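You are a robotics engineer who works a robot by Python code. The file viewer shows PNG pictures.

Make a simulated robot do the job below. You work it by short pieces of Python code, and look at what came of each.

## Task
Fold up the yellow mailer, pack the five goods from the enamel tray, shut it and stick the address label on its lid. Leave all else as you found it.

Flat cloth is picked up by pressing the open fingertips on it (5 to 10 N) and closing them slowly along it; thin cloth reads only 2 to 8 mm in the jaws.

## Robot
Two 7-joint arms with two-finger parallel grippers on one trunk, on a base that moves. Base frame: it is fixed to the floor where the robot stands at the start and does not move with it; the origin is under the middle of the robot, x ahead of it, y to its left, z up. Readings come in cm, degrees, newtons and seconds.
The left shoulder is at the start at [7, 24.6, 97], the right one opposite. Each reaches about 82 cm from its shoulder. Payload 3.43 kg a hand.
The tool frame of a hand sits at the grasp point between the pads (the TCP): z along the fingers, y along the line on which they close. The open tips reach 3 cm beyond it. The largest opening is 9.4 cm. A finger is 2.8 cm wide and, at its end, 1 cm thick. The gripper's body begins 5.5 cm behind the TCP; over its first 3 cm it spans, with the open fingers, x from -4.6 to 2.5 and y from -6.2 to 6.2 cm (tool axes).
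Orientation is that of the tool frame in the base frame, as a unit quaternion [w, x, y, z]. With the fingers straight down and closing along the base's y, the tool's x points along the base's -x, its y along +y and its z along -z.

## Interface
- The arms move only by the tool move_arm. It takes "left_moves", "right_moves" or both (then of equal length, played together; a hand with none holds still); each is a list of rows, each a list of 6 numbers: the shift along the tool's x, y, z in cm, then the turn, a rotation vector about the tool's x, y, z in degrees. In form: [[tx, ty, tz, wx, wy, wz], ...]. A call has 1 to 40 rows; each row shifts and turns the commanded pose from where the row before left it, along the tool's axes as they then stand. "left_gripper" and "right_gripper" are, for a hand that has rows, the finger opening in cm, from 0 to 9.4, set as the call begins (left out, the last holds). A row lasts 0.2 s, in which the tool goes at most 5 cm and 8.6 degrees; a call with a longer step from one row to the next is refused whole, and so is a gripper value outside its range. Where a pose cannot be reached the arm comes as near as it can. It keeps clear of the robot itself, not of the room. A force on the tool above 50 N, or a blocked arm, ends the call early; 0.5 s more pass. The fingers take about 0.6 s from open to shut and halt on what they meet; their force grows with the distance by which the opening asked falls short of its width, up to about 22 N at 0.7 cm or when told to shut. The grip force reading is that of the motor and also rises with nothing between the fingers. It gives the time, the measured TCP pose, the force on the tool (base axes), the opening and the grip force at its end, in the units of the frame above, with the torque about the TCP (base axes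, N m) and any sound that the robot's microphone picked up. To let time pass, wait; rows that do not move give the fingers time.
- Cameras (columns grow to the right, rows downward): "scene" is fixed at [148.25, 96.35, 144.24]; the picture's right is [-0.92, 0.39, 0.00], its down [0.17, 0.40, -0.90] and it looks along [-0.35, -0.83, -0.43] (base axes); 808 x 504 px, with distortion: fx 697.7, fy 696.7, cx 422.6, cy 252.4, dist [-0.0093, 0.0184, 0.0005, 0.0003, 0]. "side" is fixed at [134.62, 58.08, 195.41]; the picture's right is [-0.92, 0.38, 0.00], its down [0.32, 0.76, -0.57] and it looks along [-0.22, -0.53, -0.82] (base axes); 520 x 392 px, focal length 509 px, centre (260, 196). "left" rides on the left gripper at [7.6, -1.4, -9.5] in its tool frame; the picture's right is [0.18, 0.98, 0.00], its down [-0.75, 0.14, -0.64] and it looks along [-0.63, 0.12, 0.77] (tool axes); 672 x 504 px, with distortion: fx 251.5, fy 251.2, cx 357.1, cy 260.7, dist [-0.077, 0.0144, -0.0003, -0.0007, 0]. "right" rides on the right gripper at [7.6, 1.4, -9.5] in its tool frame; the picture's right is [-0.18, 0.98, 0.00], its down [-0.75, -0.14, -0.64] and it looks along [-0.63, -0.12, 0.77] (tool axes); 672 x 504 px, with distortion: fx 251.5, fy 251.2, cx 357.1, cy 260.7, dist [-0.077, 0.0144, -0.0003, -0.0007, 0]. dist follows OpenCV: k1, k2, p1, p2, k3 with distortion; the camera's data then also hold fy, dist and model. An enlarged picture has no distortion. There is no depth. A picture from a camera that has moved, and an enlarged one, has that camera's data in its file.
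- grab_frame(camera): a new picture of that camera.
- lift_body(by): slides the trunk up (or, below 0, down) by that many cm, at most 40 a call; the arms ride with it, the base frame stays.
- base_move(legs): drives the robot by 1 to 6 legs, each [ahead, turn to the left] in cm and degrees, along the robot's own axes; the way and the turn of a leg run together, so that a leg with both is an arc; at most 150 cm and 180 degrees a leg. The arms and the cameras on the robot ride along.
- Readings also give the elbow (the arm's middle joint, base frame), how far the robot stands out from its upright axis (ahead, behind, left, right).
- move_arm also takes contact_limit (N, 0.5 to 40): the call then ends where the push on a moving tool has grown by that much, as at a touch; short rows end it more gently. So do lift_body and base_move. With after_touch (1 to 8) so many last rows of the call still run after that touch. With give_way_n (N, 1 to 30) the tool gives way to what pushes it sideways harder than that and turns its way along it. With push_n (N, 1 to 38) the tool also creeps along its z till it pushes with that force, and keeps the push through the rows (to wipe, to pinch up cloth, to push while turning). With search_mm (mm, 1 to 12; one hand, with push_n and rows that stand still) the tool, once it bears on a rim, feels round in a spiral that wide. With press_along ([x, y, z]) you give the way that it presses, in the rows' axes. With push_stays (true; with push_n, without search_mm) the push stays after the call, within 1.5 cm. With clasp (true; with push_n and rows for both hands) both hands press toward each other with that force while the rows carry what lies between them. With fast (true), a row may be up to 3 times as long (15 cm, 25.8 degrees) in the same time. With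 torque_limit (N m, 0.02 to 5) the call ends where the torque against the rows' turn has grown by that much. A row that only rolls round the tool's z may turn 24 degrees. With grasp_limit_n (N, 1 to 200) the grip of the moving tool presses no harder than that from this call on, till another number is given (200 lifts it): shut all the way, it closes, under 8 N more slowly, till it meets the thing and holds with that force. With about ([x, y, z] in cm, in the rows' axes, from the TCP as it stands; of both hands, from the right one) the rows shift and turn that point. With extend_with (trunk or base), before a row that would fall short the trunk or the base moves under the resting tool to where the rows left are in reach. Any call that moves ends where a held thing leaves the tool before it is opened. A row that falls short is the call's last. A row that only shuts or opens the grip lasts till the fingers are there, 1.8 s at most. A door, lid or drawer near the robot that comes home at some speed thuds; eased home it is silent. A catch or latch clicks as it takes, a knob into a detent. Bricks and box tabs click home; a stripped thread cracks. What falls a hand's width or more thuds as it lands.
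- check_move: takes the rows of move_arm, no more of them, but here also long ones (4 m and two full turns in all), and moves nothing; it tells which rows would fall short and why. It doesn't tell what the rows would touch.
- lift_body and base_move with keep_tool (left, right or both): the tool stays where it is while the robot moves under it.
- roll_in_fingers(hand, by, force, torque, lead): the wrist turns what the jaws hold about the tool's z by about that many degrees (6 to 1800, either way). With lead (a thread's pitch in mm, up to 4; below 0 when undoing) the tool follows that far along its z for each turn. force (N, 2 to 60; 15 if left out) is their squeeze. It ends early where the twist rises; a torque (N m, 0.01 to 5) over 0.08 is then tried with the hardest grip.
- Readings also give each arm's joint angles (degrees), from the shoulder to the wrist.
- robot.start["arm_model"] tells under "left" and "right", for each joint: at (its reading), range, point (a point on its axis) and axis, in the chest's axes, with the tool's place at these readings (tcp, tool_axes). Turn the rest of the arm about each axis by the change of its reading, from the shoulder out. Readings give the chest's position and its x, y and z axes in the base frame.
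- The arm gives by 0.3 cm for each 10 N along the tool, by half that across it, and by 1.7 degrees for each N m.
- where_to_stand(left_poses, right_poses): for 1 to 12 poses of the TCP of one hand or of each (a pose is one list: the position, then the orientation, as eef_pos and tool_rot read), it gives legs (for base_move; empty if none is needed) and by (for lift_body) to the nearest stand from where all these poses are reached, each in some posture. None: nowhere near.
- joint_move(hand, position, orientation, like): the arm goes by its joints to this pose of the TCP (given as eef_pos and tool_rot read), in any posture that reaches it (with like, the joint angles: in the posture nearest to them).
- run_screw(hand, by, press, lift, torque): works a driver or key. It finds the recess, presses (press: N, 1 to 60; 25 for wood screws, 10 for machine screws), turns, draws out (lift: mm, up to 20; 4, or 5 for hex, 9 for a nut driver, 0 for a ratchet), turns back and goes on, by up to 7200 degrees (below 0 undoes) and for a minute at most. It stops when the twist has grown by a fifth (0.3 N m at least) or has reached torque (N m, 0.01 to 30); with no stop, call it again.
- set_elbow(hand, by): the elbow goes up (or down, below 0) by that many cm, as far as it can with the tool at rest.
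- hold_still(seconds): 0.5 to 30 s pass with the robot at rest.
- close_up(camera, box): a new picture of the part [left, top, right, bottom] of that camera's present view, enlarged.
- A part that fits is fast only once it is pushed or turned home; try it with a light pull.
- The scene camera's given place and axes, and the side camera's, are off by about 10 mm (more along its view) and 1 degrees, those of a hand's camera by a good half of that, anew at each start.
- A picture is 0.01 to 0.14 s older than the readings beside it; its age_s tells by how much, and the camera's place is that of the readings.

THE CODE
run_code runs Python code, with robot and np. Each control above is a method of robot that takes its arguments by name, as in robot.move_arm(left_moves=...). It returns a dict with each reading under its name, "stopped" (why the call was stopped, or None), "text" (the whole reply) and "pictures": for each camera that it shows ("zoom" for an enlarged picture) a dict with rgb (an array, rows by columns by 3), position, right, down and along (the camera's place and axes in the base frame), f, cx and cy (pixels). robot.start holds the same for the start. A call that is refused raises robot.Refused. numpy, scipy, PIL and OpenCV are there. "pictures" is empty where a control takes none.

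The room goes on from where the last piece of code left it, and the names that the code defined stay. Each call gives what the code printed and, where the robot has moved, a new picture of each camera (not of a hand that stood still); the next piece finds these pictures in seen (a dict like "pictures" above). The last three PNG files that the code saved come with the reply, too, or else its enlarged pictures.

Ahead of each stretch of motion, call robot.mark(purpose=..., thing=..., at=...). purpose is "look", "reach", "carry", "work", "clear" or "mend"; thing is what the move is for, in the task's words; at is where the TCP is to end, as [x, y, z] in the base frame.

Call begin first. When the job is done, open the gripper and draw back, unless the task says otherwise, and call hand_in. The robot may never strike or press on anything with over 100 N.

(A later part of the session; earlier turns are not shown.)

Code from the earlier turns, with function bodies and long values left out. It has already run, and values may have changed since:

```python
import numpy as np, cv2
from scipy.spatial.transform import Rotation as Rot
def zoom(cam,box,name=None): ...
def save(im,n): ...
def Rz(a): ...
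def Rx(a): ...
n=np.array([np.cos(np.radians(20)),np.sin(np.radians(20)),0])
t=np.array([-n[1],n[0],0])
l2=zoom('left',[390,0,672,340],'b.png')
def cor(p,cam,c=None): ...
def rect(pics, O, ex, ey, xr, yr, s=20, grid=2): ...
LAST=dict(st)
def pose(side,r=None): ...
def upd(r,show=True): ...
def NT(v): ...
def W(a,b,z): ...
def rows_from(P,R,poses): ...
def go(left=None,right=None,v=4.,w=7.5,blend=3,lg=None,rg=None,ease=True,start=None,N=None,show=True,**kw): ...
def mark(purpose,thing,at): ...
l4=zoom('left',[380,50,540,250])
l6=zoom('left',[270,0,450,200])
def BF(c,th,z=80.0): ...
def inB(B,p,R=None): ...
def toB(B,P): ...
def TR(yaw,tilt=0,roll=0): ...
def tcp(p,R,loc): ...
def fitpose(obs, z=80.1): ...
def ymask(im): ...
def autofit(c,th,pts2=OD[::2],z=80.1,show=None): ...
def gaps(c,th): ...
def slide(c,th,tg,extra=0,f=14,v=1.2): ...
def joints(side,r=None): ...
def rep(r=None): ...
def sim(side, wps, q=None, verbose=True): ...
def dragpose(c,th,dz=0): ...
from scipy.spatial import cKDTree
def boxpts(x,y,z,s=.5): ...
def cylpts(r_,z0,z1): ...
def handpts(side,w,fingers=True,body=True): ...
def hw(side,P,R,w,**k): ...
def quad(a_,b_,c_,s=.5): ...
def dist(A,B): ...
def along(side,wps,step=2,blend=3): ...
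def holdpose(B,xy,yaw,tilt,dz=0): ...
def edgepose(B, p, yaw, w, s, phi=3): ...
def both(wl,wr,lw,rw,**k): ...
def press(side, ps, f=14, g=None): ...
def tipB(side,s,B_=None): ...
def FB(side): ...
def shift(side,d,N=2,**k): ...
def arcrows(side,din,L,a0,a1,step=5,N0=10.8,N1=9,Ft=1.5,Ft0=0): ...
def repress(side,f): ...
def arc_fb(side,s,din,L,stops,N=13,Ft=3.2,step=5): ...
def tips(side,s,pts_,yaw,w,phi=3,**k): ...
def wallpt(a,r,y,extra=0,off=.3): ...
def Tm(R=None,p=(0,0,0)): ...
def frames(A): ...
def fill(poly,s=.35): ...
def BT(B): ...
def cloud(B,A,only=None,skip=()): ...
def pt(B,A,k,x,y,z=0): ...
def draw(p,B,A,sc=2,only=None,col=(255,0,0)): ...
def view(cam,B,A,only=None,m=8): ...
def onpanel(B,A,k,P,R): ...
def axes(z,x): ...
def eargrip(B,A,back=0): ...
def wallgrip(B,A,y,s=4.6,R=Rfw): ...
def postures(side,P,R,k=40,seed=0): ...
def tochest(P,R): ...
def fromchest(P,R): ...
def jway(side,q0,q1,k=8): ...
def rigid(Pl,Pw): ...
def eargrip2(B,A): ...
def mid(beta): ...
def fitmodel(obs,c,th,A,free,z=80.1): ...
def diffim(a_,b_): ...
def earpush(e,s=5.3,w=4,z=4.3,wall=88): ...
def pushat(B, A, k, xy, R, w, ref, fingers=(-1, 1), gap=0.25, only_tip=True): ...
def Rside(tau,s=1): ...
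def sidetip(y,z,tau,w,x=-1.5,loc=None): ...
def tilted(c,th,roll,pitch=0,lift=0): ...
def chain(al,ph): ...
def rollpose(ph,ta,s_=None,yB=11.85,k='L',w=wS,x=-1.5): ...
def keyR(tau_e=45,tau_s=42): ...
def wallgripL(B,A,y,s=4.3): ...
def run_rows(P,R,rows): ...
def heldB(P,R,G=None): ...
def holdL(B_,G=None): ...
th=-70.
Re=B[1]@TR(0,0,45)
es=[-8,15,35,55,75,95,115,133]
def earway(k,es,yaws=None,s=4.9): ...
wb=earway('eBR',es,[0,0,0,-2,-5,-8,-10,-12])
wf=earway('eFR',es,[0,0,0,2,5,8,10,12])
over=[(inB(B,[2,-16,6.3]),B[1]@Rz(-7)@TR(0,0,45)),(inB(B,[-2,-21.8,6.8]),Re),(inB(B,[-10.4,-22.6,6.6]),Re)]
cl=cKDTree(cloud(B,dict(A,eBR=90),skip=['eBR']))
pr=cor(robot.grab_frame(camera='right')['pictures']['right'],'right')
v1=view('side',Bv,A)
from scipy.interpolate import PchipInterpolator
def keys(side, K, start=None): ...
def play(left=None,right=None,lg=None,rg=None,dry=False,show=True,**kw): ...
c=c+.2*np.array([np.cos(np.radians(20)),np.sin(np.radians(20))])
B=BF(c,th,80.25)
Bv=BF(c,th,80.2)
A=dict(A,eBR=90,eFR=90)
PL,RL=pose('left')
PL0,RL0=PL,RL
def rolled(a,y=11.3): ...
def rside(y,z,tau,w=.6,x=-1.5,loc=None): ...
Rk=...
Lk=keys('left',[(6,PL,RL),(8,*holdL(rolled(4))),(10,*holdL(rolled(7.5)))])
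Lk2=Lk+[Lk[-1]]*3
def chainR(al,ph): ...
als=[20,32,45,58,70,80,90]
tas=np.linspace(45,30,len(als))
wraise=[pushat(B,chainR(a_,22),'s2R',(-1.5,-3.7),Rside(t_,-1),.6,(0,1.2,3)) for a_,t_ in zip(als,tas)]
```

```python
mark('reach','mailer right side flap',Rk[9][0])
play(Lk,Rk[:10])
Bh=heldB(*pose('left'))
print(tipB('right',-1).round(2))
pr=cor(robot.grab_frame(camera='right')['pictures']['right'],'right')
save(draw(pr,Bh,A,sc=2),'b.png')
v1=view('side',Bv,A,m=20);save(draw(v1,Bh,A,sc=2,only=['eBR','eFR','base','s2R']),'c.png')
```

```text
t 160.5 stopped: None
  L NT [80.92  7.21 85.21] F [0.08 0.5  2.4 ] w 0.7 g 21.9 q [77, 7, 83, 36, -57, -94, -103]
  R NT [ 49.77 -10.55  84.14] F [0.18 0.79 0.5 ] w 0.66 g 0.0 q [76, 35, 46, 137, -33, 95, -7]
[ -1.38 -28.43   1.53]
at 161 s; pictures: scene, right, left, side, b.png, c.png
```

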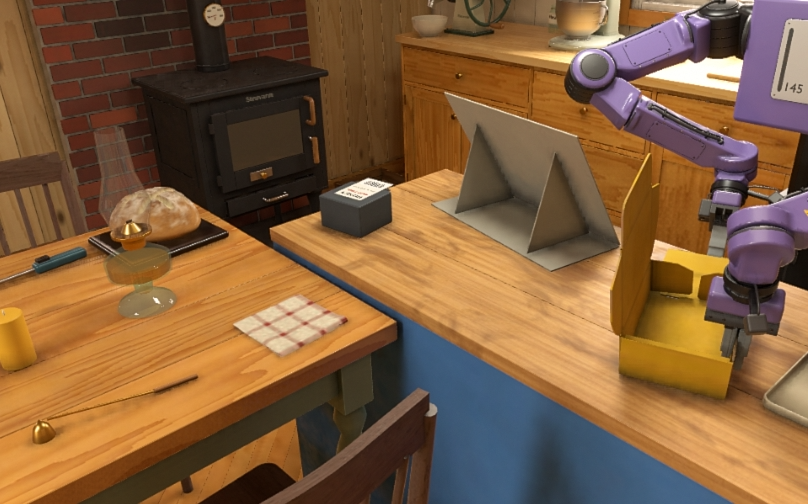

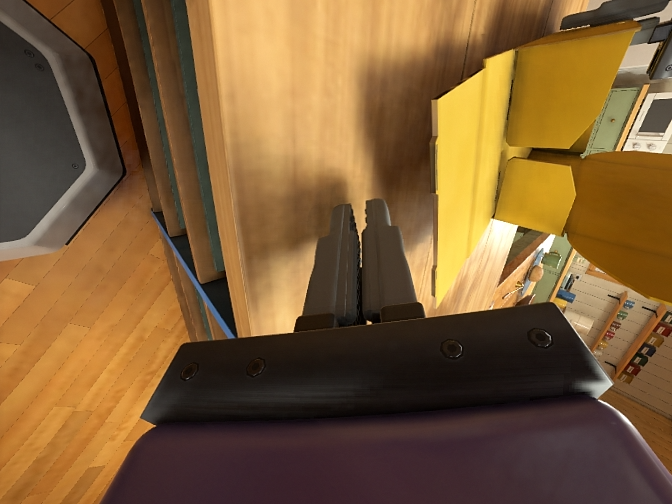

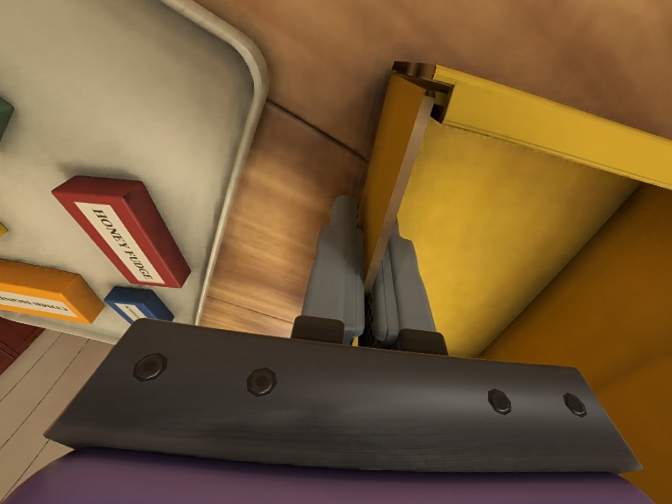

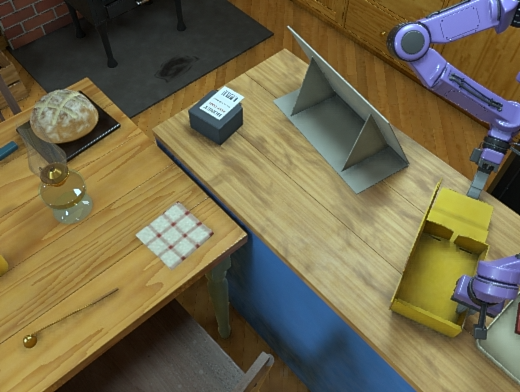

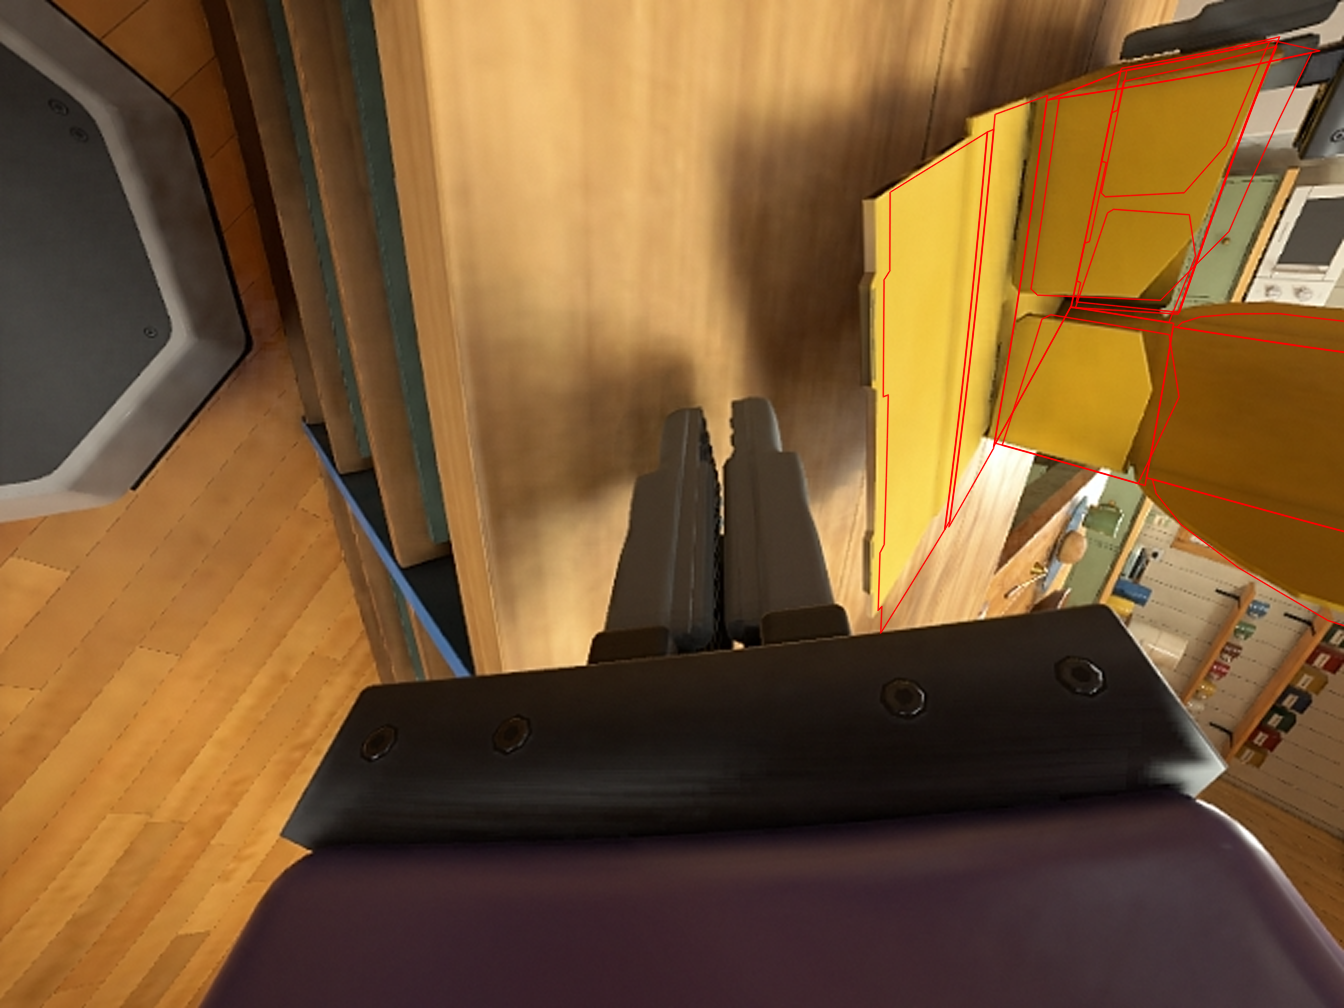

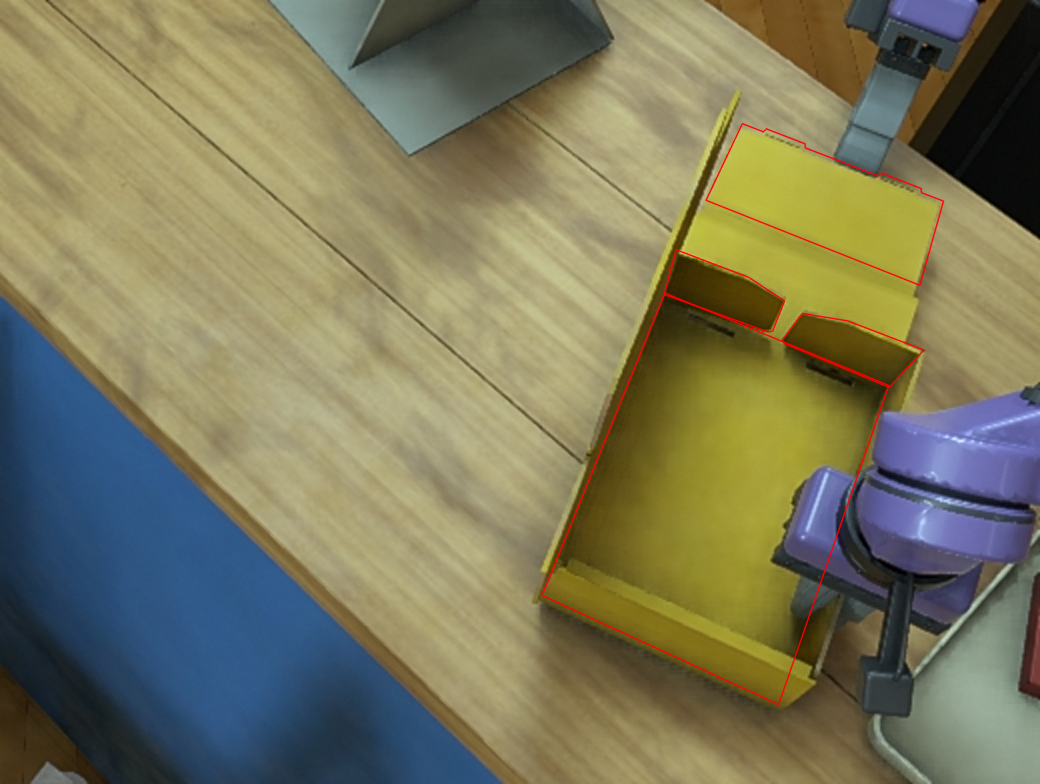

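```python
Rk=keys('right',[(3,*rside(-24.9,1.0,45)),(5,*wraise[0])]+[(6+i,*w_) for i,w_ in enumerate(wraise[1:-1])]+[(12,*wraise[-1])])
Lk=keys('left',[(2,*pose('left')),(5,PL0+[0,0,-.05],RL0)])
mark('work','mailer right side flap',Rk[-1][0])
play(Lk,Rk)
print(FB('right').round(1),toB(B,pose('right')[0]).round(2),toB(B,wraise[-1][0]).round(2))
pr=cor(robot.grab_frame(camera='right')['pictures']['right'],'right')
save(draw(pr,Bv,chainR(90,22),sc=2),'b.png')
v1=view('scene',Bv,A,m=20);save(draw(v1,Bv,chainR(90,22),sc=1.5,only=['sR','s1R','base','s2R']),'c.png')
```

```text
t 163.4 stopped: None
  L NT [80.45  7.18 84.45] F [ 2.93 -0.43  4.2 ] w 0.7 g 22.3 q [78, 12, 78, 49, -64, -85, -97]
  R NT [66.46 -4.42 93.25] F [-1.31 -0.38 -1.8 ] w 0.59 g 0.0 q [91, 28, 72, 113, 33, 74, -34]
[-0.1 -1.4 -1.8] [ -1.44 -12.54  13.  ] [ -1.5  -12.56  13.21]
at 163 s; pictures: scene, right, left, side, b.png, c.png
```

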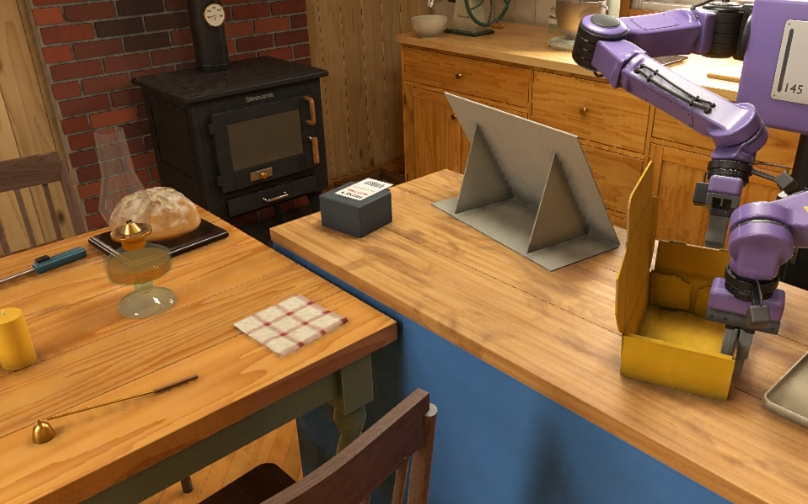

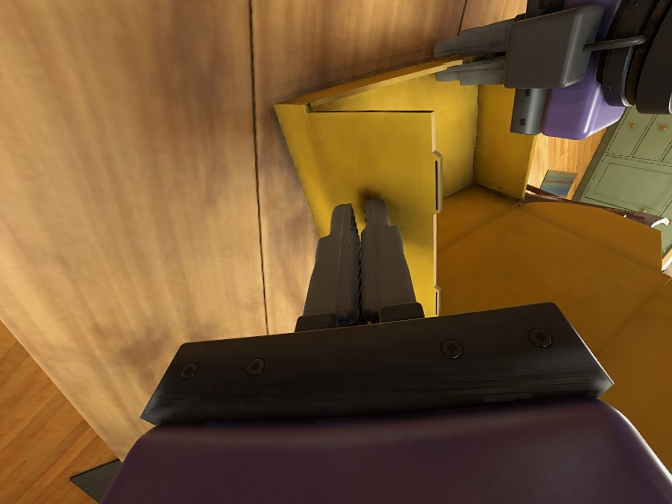

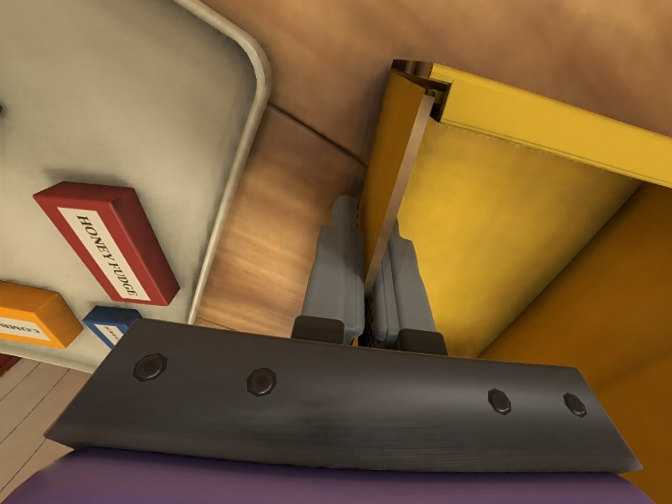

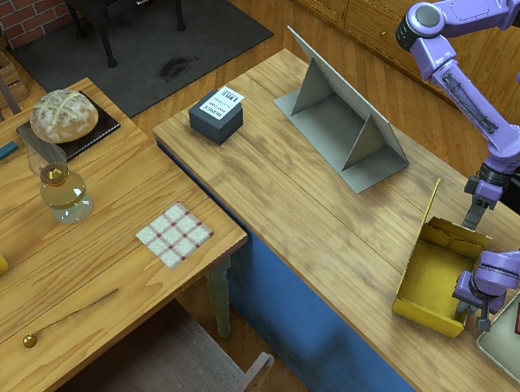

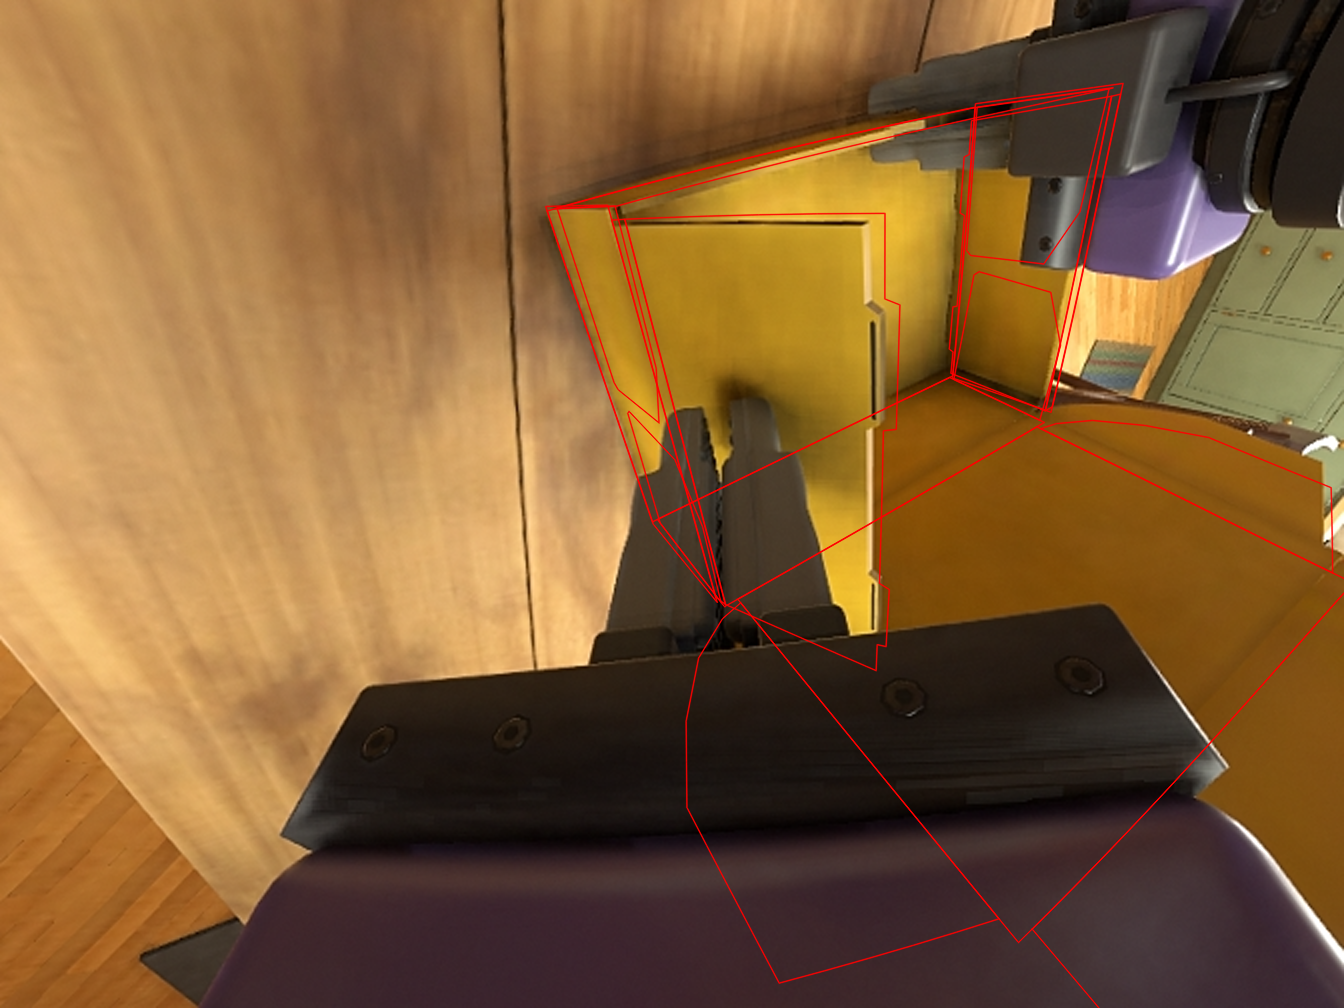

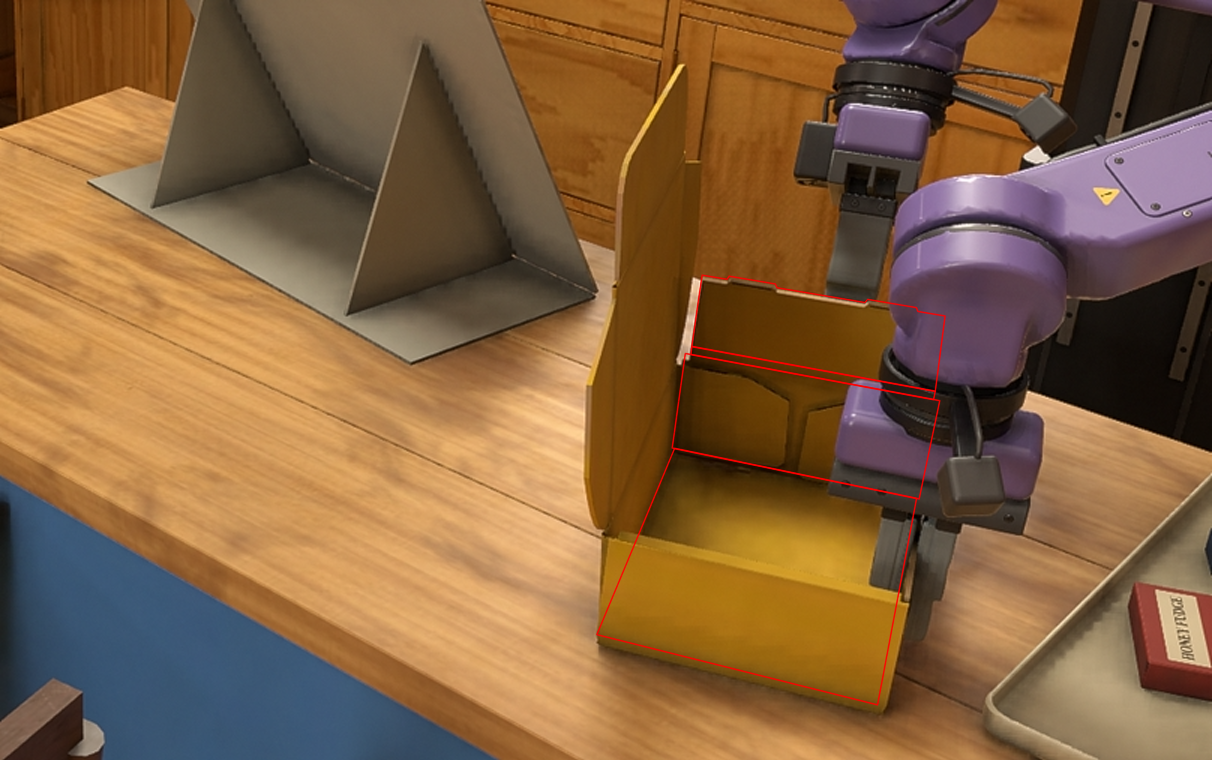

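```python
seq=[(55,28,3.6),(72,25,3.7),(88,21,None),(102,15,None),(116,9,None),(130,4,None),(140,0,None)]
wro=[];HL=cKDTree(hw('left',*pose('left'),.7))
for ph,ta,s_ in seq:
    (p,r_),s2_,Ch=rollpose(ph,ta,s_,k='R');wro.append((p,r_));h=hw('right',p,r_,5.2)
    print(ph,ta,round(s2_,2),toB(B,p).round(2),'outer',toB(B,p+r_@[0,-2.6,3]).round(2),'inner',toB(B,p+r_@[0,2.6,3]).round(2),'L %.1f'%dist(h,HL),'lid %.1f'%dist(h,cloud(B,A,only=['lid','dR','tuck'])),'sR %.1f'%dist(h,cloud(B,Ch,only=['sR'])))
R0_=Rside(0,-1);wro+= [(tcp(inB(B,[-1.5,-11.85,z_]),R0_,[0,-2.6,3]),R0_) for z_ in(1.4,)]
_=sim('right',wro[::2]+wro[-1:])
print(toB(B,pose('right')[0]))
```

```text
55 28 3.6 [ -1.5  -11.96  11.41] outer [ -1.5  -12.85   7.54] inner [-1.5  -8.26  9.99] L 8.0 lid 5.9 sR 1.5
72 25 3.7 [ -1.5  -11.1   10.58] outer [ -1.5  -12.19   6.76] inner [-1.5  -7.48  8.96] L 7.2 lid 5.9 sR 0.8
88 21 3.86 [ -1.5  -10.5    9.77] outer [ -1.5  -11.85   6.04] inner [-1.5 -7.   7.9] L 6.9 lid 5.8 sR 0.5
102 15 4.0 [ -1.5  -10.12   9.1 ] outer [ -1.5  -11.85   5.53] inner [-1.5  -6.83  6.87] L 6.6 lid 5.8 sR 0.5
116 9 4.36 [-1.5  -9.76  8.26] outer [ -1.5  -11.86   4.89] inner [-1.5  -6.72  5.71] L 6.4 lid 5.7 sR 0.5
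130 4 5.08 [-1.5  -9.46  7.06] outer [ -1.5  -11.85   3.89] inner [-1.5  -6.66  4.25] L 5.6 lid 5.6 sR 0.4
140 0 5.98 [-1.5  -9.25  5.85] outer [ -1.5  -11.85   2.85] inner [-1.5  -6.65  2.85] L 5.1 lid 5.5 sR 0.5
  sim r [89, 27, 71, 110, 34, 74, -35] err 0.0 elbow [ 53. -39. 119.] wrist [ 59.  -7. 108.]
  sim r [88, 23, 72, 101, 43, 73, -43] err 0.0 elbow [ 53. -37. 118.] wrist [ 62.  -6. 108.]
  sim r [87, 17, 73, 89, 57, 79, -57] err 0.0 elbow [ 54. -34. 118.] wrist [ 66.  -4. 107.]
  sim r [84, 11, 72, 77, 65, 83, -67] err 0.0 elbow [ 54. -31. 116.] wrist [ 70.  -3. 105.]
  sim r [83, 11, 72, 75, 64, 82, -67] err 0.0 elbow [ 54. -31. 116.] wrist [ 70.  -3. 104.]
[ -1.44 -12.54  13.  ]
at 163 s; pictures: none, as the robot has not moved
```

```python
mark('work','mailer right side flap',wro[-1][0])
go(right=wro,rg=5.2,v=1.4,w=5,blend=.3)
print(FB('right').round(1),FB('left').round(1),tipB('right',-1).round(2),tipB('right',1).round(2))
pr=cor(robot.grab_frame(camera='right')['pictures']['right'],'right')
save(draw(pr,Bv,chainR(90,145),sc=2),'b.png')
v1=view('side',Bv,A,m=10);save(draw(v1,Bv,chainR(90,145),sc=2,only=['sR','s1R','base','s2R']),'c.png')
```

```text
t 166.0 stopped: None
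  L NT [80.41  7.14 84.44] F [1.94 1.53 5.5 ] w 0.7 g 22.1 q [77, 12, 80, 49, -66, -86, -97]
  R NT [69.7  -3.12 84.74] F [0.66 0.93 1.2 ] w 5.24 g 0.5 q [82, 10, 73, 75, 63, 82, -68]
[-0.6  0.9  1.2] [-0.8  2.3  5.5] [ -1.56 -11.65   1.47] [-1.56 -6.41  1.51]
at 166 s; pictures: scene, right, side, b.png, c.png
```

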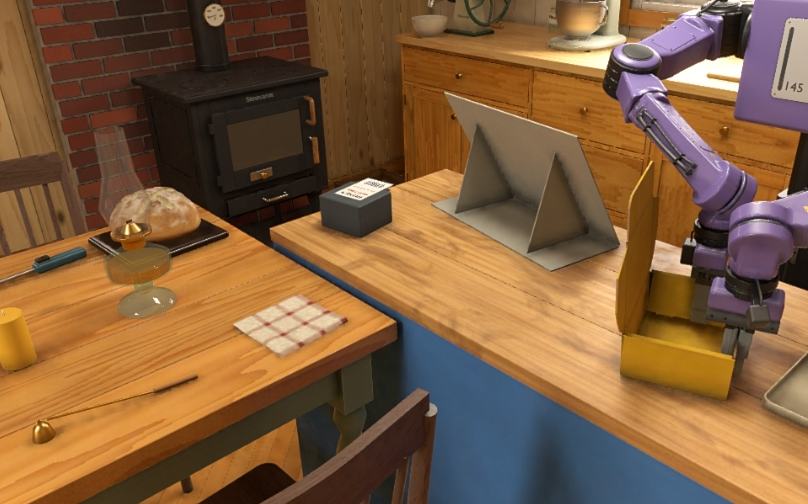

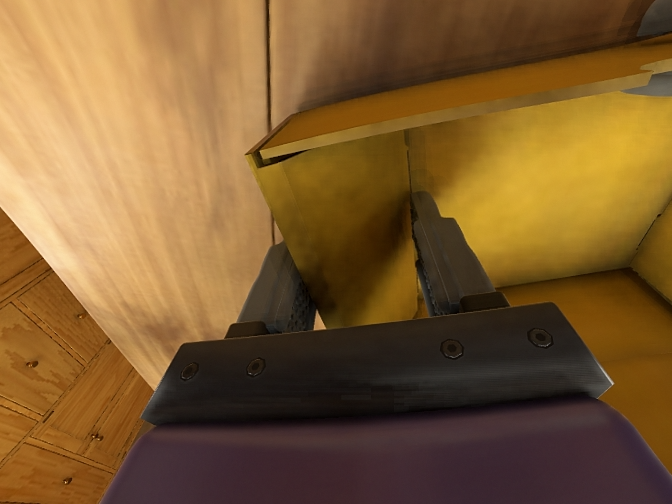

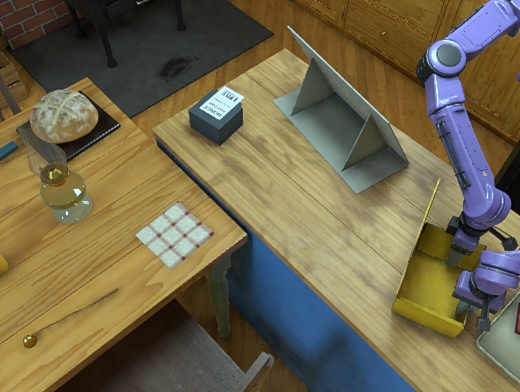

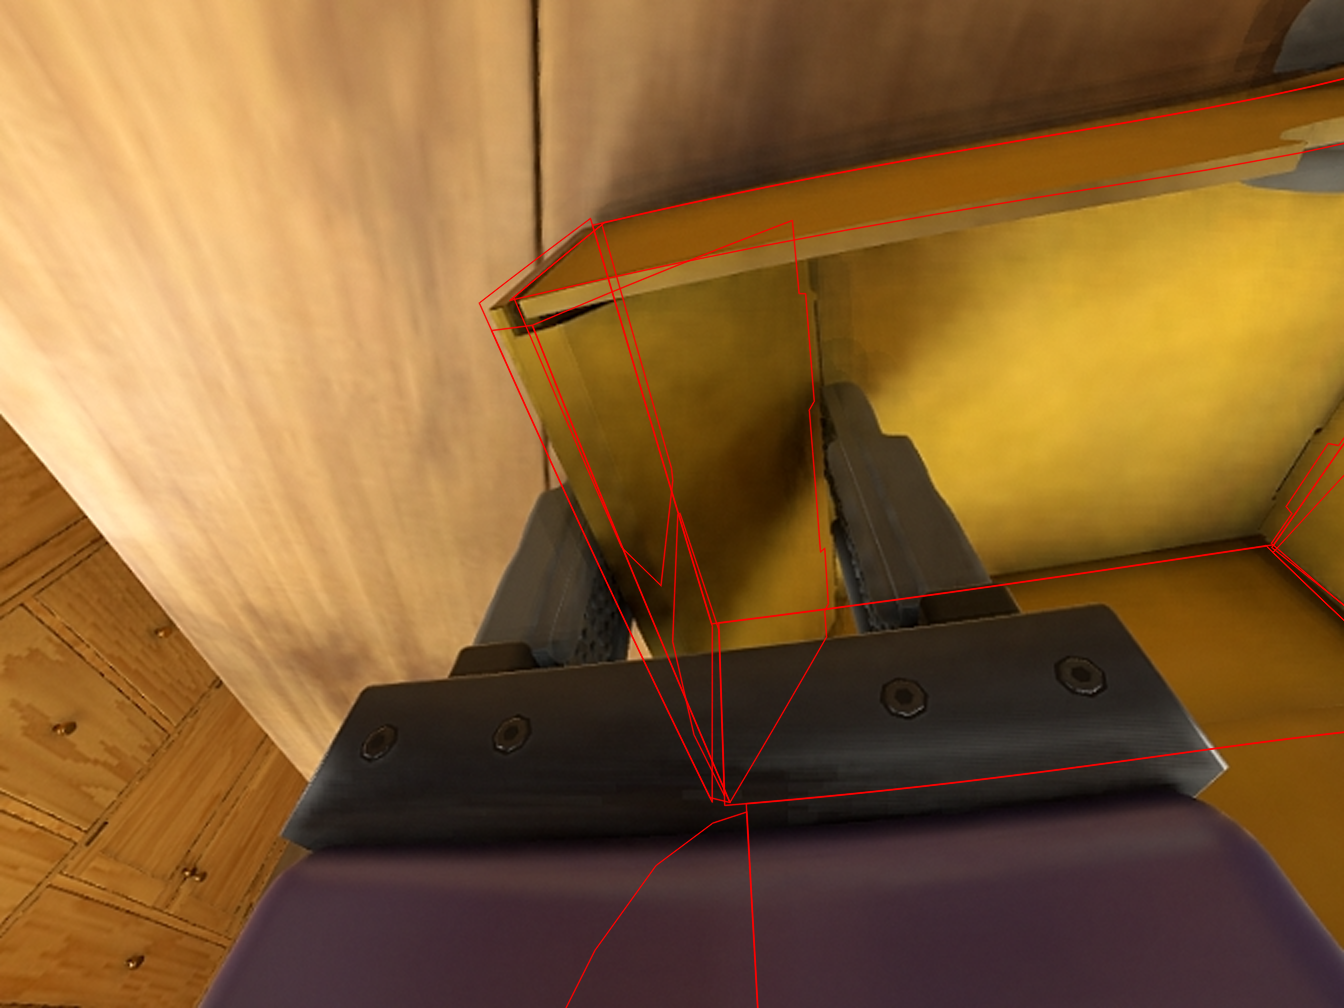

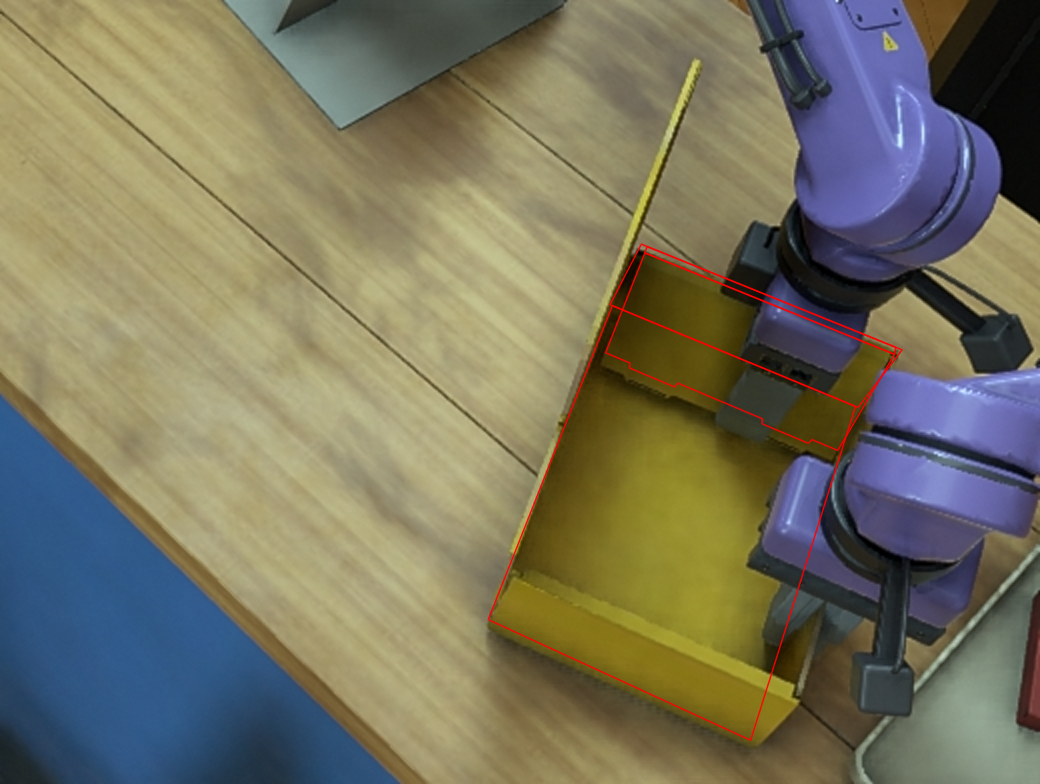

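```python
lA=robot.grab_frame(camera='left')['pictures']['left'];lAz=zoom('left',[0,90,330,337])
for p in(l2,l4,l6,lAz): print(p['rgb'].shape,NT(p['position']).round(1),NT(p['along']).round(2),p['f'])
save(np.vstack([np.hstack([l2['rgb'][:504,:672],l4['rgb'][:504,:672]]) if l2['rgb'].shape==l4['rgb'].shape else l2['rgb']]),'a.png') if False else None
def pad(im,h=504,w=672):
    o=np.zeros((h,w,3),np.uint8);o[:im.shape[0],:im.shape[1]]=im[:h,:w];return o
save(np.vstack([np.hstack([pad(l2['rgb']),pad(l4['rgb'])]),np.hstack([pad(l6['rgb']),pad(lAz['rgb'])])]),'a.png')
ims=[rect([cor(p,'left')],W(0,0,82.2),n,t,(48,88),(10,36),s=20) for p in(l2,l4,l6)]
save(np.hstack(ims),'b.png')
```

```text
(506, 672, 3) [ 51.2   9.8 106. ] [ 0.63 -0.11 -0.77] 336.6
(506, 672, 3) [ 51.3   9.6 126. ] [ 0.63 -0.1  -0.77] 580.5
(506, 672, 3) [ 63.1  23.3 126.1] [ 0.63  0.12 -0.77] 570.6
(506, 672, 3) [86.9 11.2 93.7] [-0.55 -0.34 -0.76] 457.4
at 166 s; pictures: a.png, b.png
```

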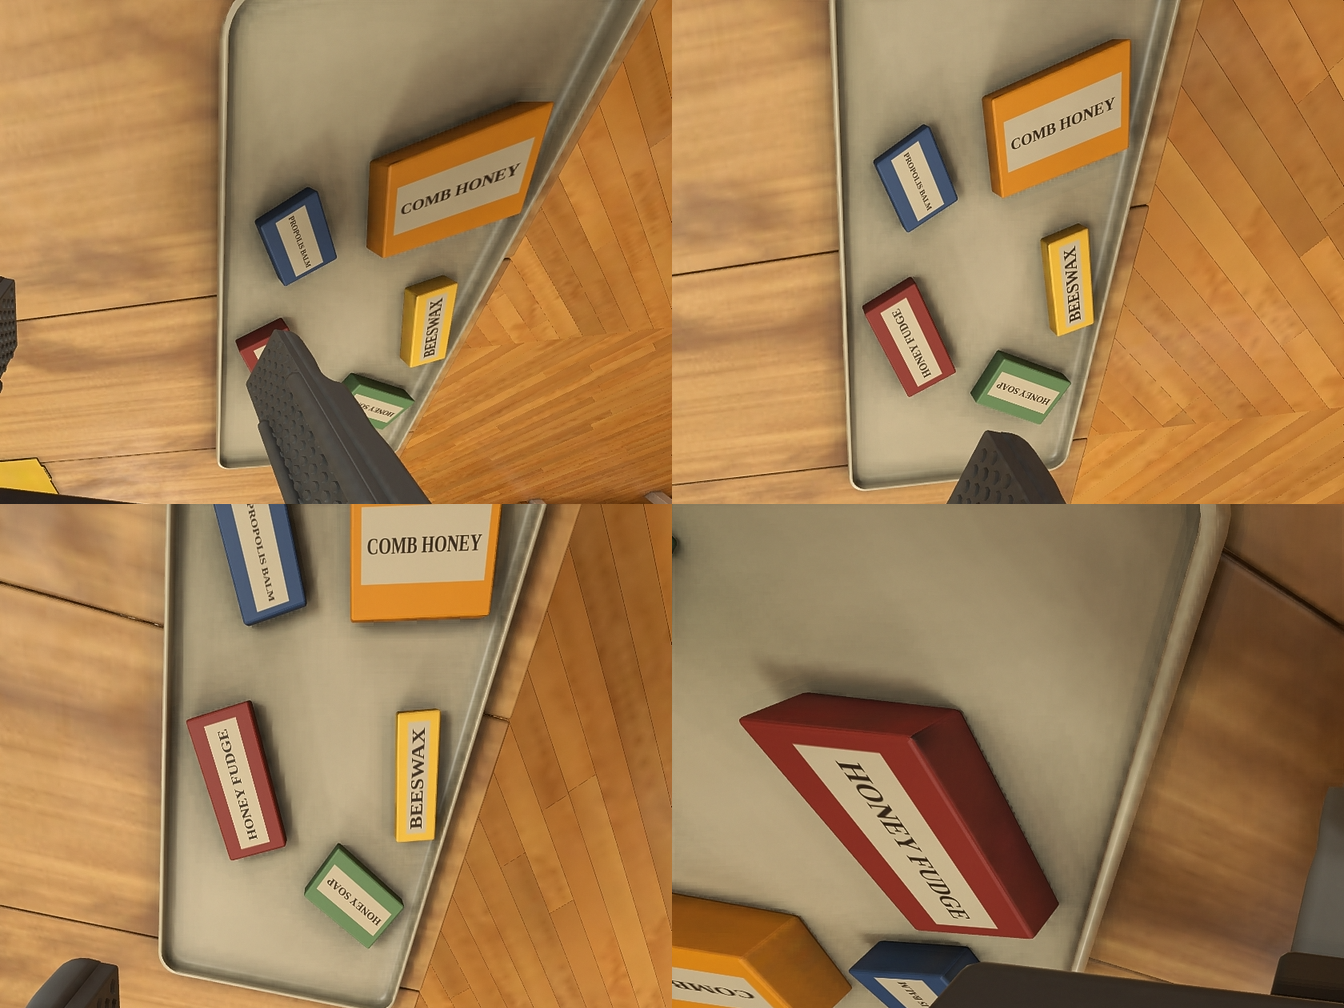

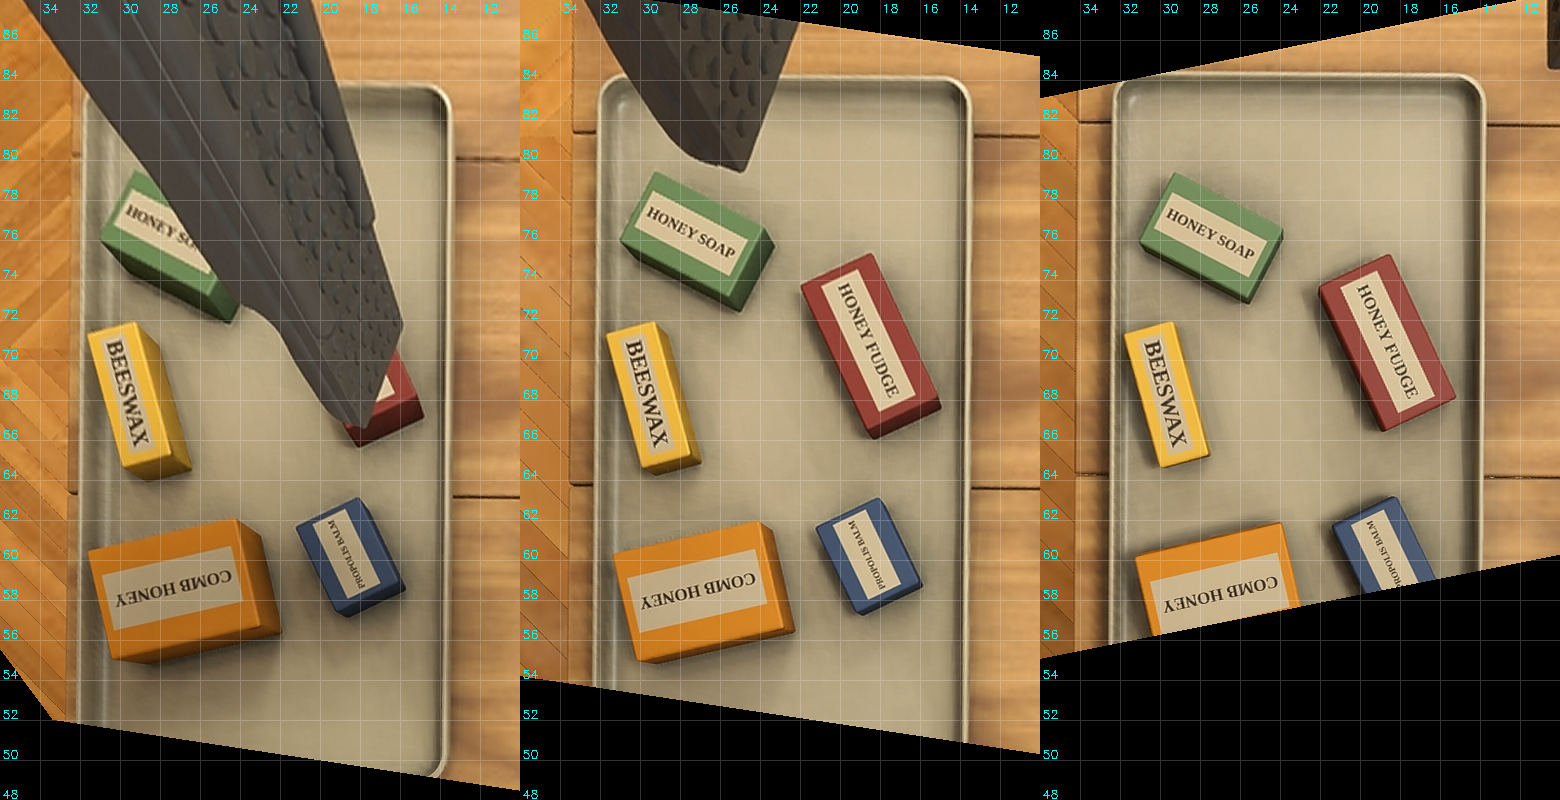

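```python
GOODS={'soap':dict(c=(76.3,27.4),a=62,L=6.1,Wd=3.8,z=82.2),'comb':dict(c=(58.4,27.0),a=102.7,L=7.5,Wd=5.6,z=82.5),'wax':dict(c=(68.3,29.55),a=15,L=6.9,Wd=2.5,z=82.2),
 'balm':dict(c=(60.3,18.6),a=26.6,L=4.7,Wd=3.4,z=82.2),'fudge':dict(c=(70.95,18.55),a=25,L=7.9,Wd=3.8,z=82.1)}
def camyaw(a): return TR(20+a-180)      # fingers down, camera toward direction a (counter frame)
print(NT(camyaw(62)[:,0]))
PL,RL=pose('left')
hov=(W(76.3,27.4,92),camyaw(62))
Lk=keys('left',[(1,PL+[0,0,.1],RL),(4,PL+[0,0,6.5],RL),(6,W(79.5,12,93),camyaw(30)),(11,*hov)])
Rl=Rside(-14,-1)
def leanpose(w,z=1.05,x=-1.5,ytop=-11.6):
    # outer pad plane through the wall's top edge, inner pad tip at height z
    ey=B[1].T@Rl[:,1];top=np.array([x,ytop,7.2]);y=((top@ey)+w+.25-z*ey[2])/ey[1]
    return tcp(inB(B,[x,y,z]),Rl,[0,w/2,3]),Rl
print(toB(B,leanpose(5.2)[0]),toB(B,leanpose(2.4)[0]),toB(B,pose('right')[0]))
Rk=keys('right',[(4,*pose('right')),(9,*leanpose(5.2))])
Rk2=Rk+[Rk[-1]]*2
print([round(dist(hw('left',*a_,4.9),hw('right',*b_,5.2)),1) for a_,b_ in zip(Lk,Rk2)])
print([round(dist(hw('left',*a_,4.9),cloud(B,chainR(90,145))),1) for a_ in Lk])
_=sim('left',[Lk[3],Lk[5],Lk[-1]]);_=sim('right',[Rk[-1]])
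play(Lk,Rk,dry=True)
```

```text
[0.47 0.88 0.  ]
[-1.5  -9.31  4.59] [ -1.5  -10.84   4.25] [-1.56 -9.05  4.49]
[4.8, 4.8, 4.9, 5.2, 6.0, 6.7, 7.4, 8.4, 10.1, 12.6, 15.5]
[1.4, 2.4, 2.4, 2.5, 2.3, 3.1, 4.9, 7.4, 10.3, 13.5, 17.0]
  sim l [83, 16, 81, 56, -61, -93, -91] err 0.0 elbow [ 54.  27. 117.] wrist [ 81.   7. 110.]
  sim l [87, 26, 80, 66, -60, -94, -81] err 0.0 elbow [ 53.  31. 119.] wrist [ 80.  12. 112.]
  sim l [89, 49, 76, 79, -61, -90, -61] err 0.0 elbow [ 47.  41. 119.] wrist [ 76.  27. 111.]
  sim r [81, 2, 71, 57, 72, 96, -85] err 0.0 elbow [ 54. -26. 115.] wrist [ 74.  -2. 103.]
11 {'left_moves': (np.float64(3.6), np.float64(7.3)), 'right_moves': (np.float64(0.1), np.float64(4.4))} every row is in reach
at 166 s; pictures: scene, side
```

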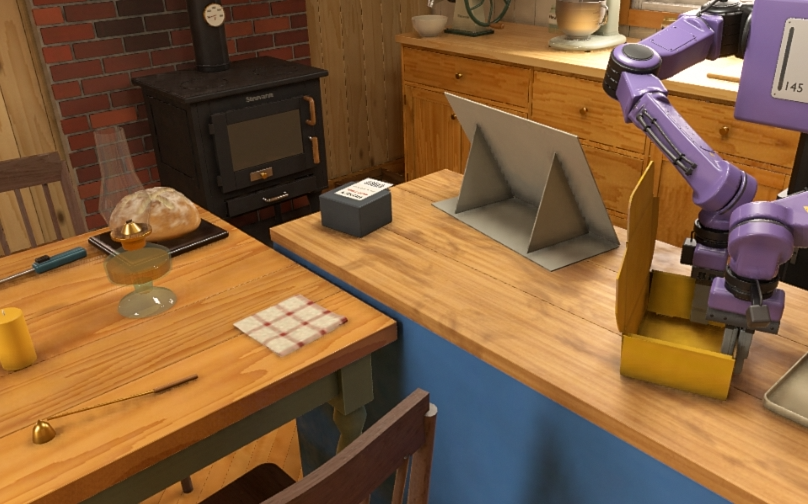

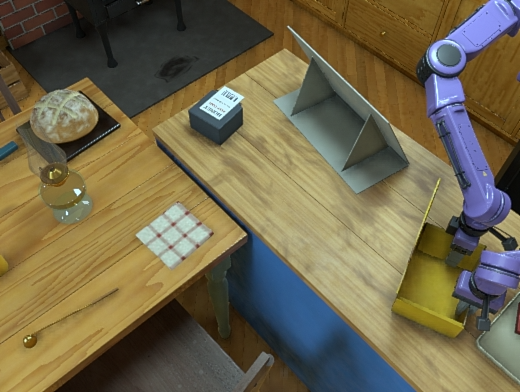

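```python
mark('work','mailer right side wall',leanpose(2.4)[0])
play(Lk,Rk,lg=4.9)
go(right=[leanpose(2.6)],rg=0,N=4,ease=False)
print(FB('right').round(1),tipB('right',-1).round(2),tipB('right',1).round(2),LAST['right_wrist_torque'])
v1=view('side',Bv,A,m=10);save(draw(v1,Bv,chainR(90,170),sc=2,only=['sR','s1R','base','s2R']),'c.png')
z2=cor(zoom('right',[200,60,520,300]),'right');save(cv2.resize(z2['rgb'],None,fx=1.5,fy=1.5),'b.png')
```

```text
t 168.9 stopped: None
  L NT [76.51 27.55 91.78] F [ 0.28 -0.1   0.7 ] w 4.94 g 0.1 q [90, 48, 74, 78, -61, -89, -62]
  R NT [69.61 -3.27 84.89] F [0.18 0.79 0.7 ] w 5.23 g 1.6 q [81, 2, 71, 57, 72, 96, -85]
t 170.2 stopped: None
  L NT [76.45 27.65 91.95] F [-0.81  0.4  -0.7 ] w 4.94 g 0.1 q [90, 48, 74, 78, -61, -89, -62]
  R NT [68.16 -3.64 84.93] F [0.18 0.79 8.7 ] w 2.92 g 17.4 q [82, 6, 71, 65, 71, 93, -80]
[-0.7  0.4  8.7] [ -1.59 -12.73   2.05] [-1.59 -9.87  1.44] [0.75, -0.93, -0.01]
at 170 s; pictures: scene, right, left, side, c.png, b.png
```

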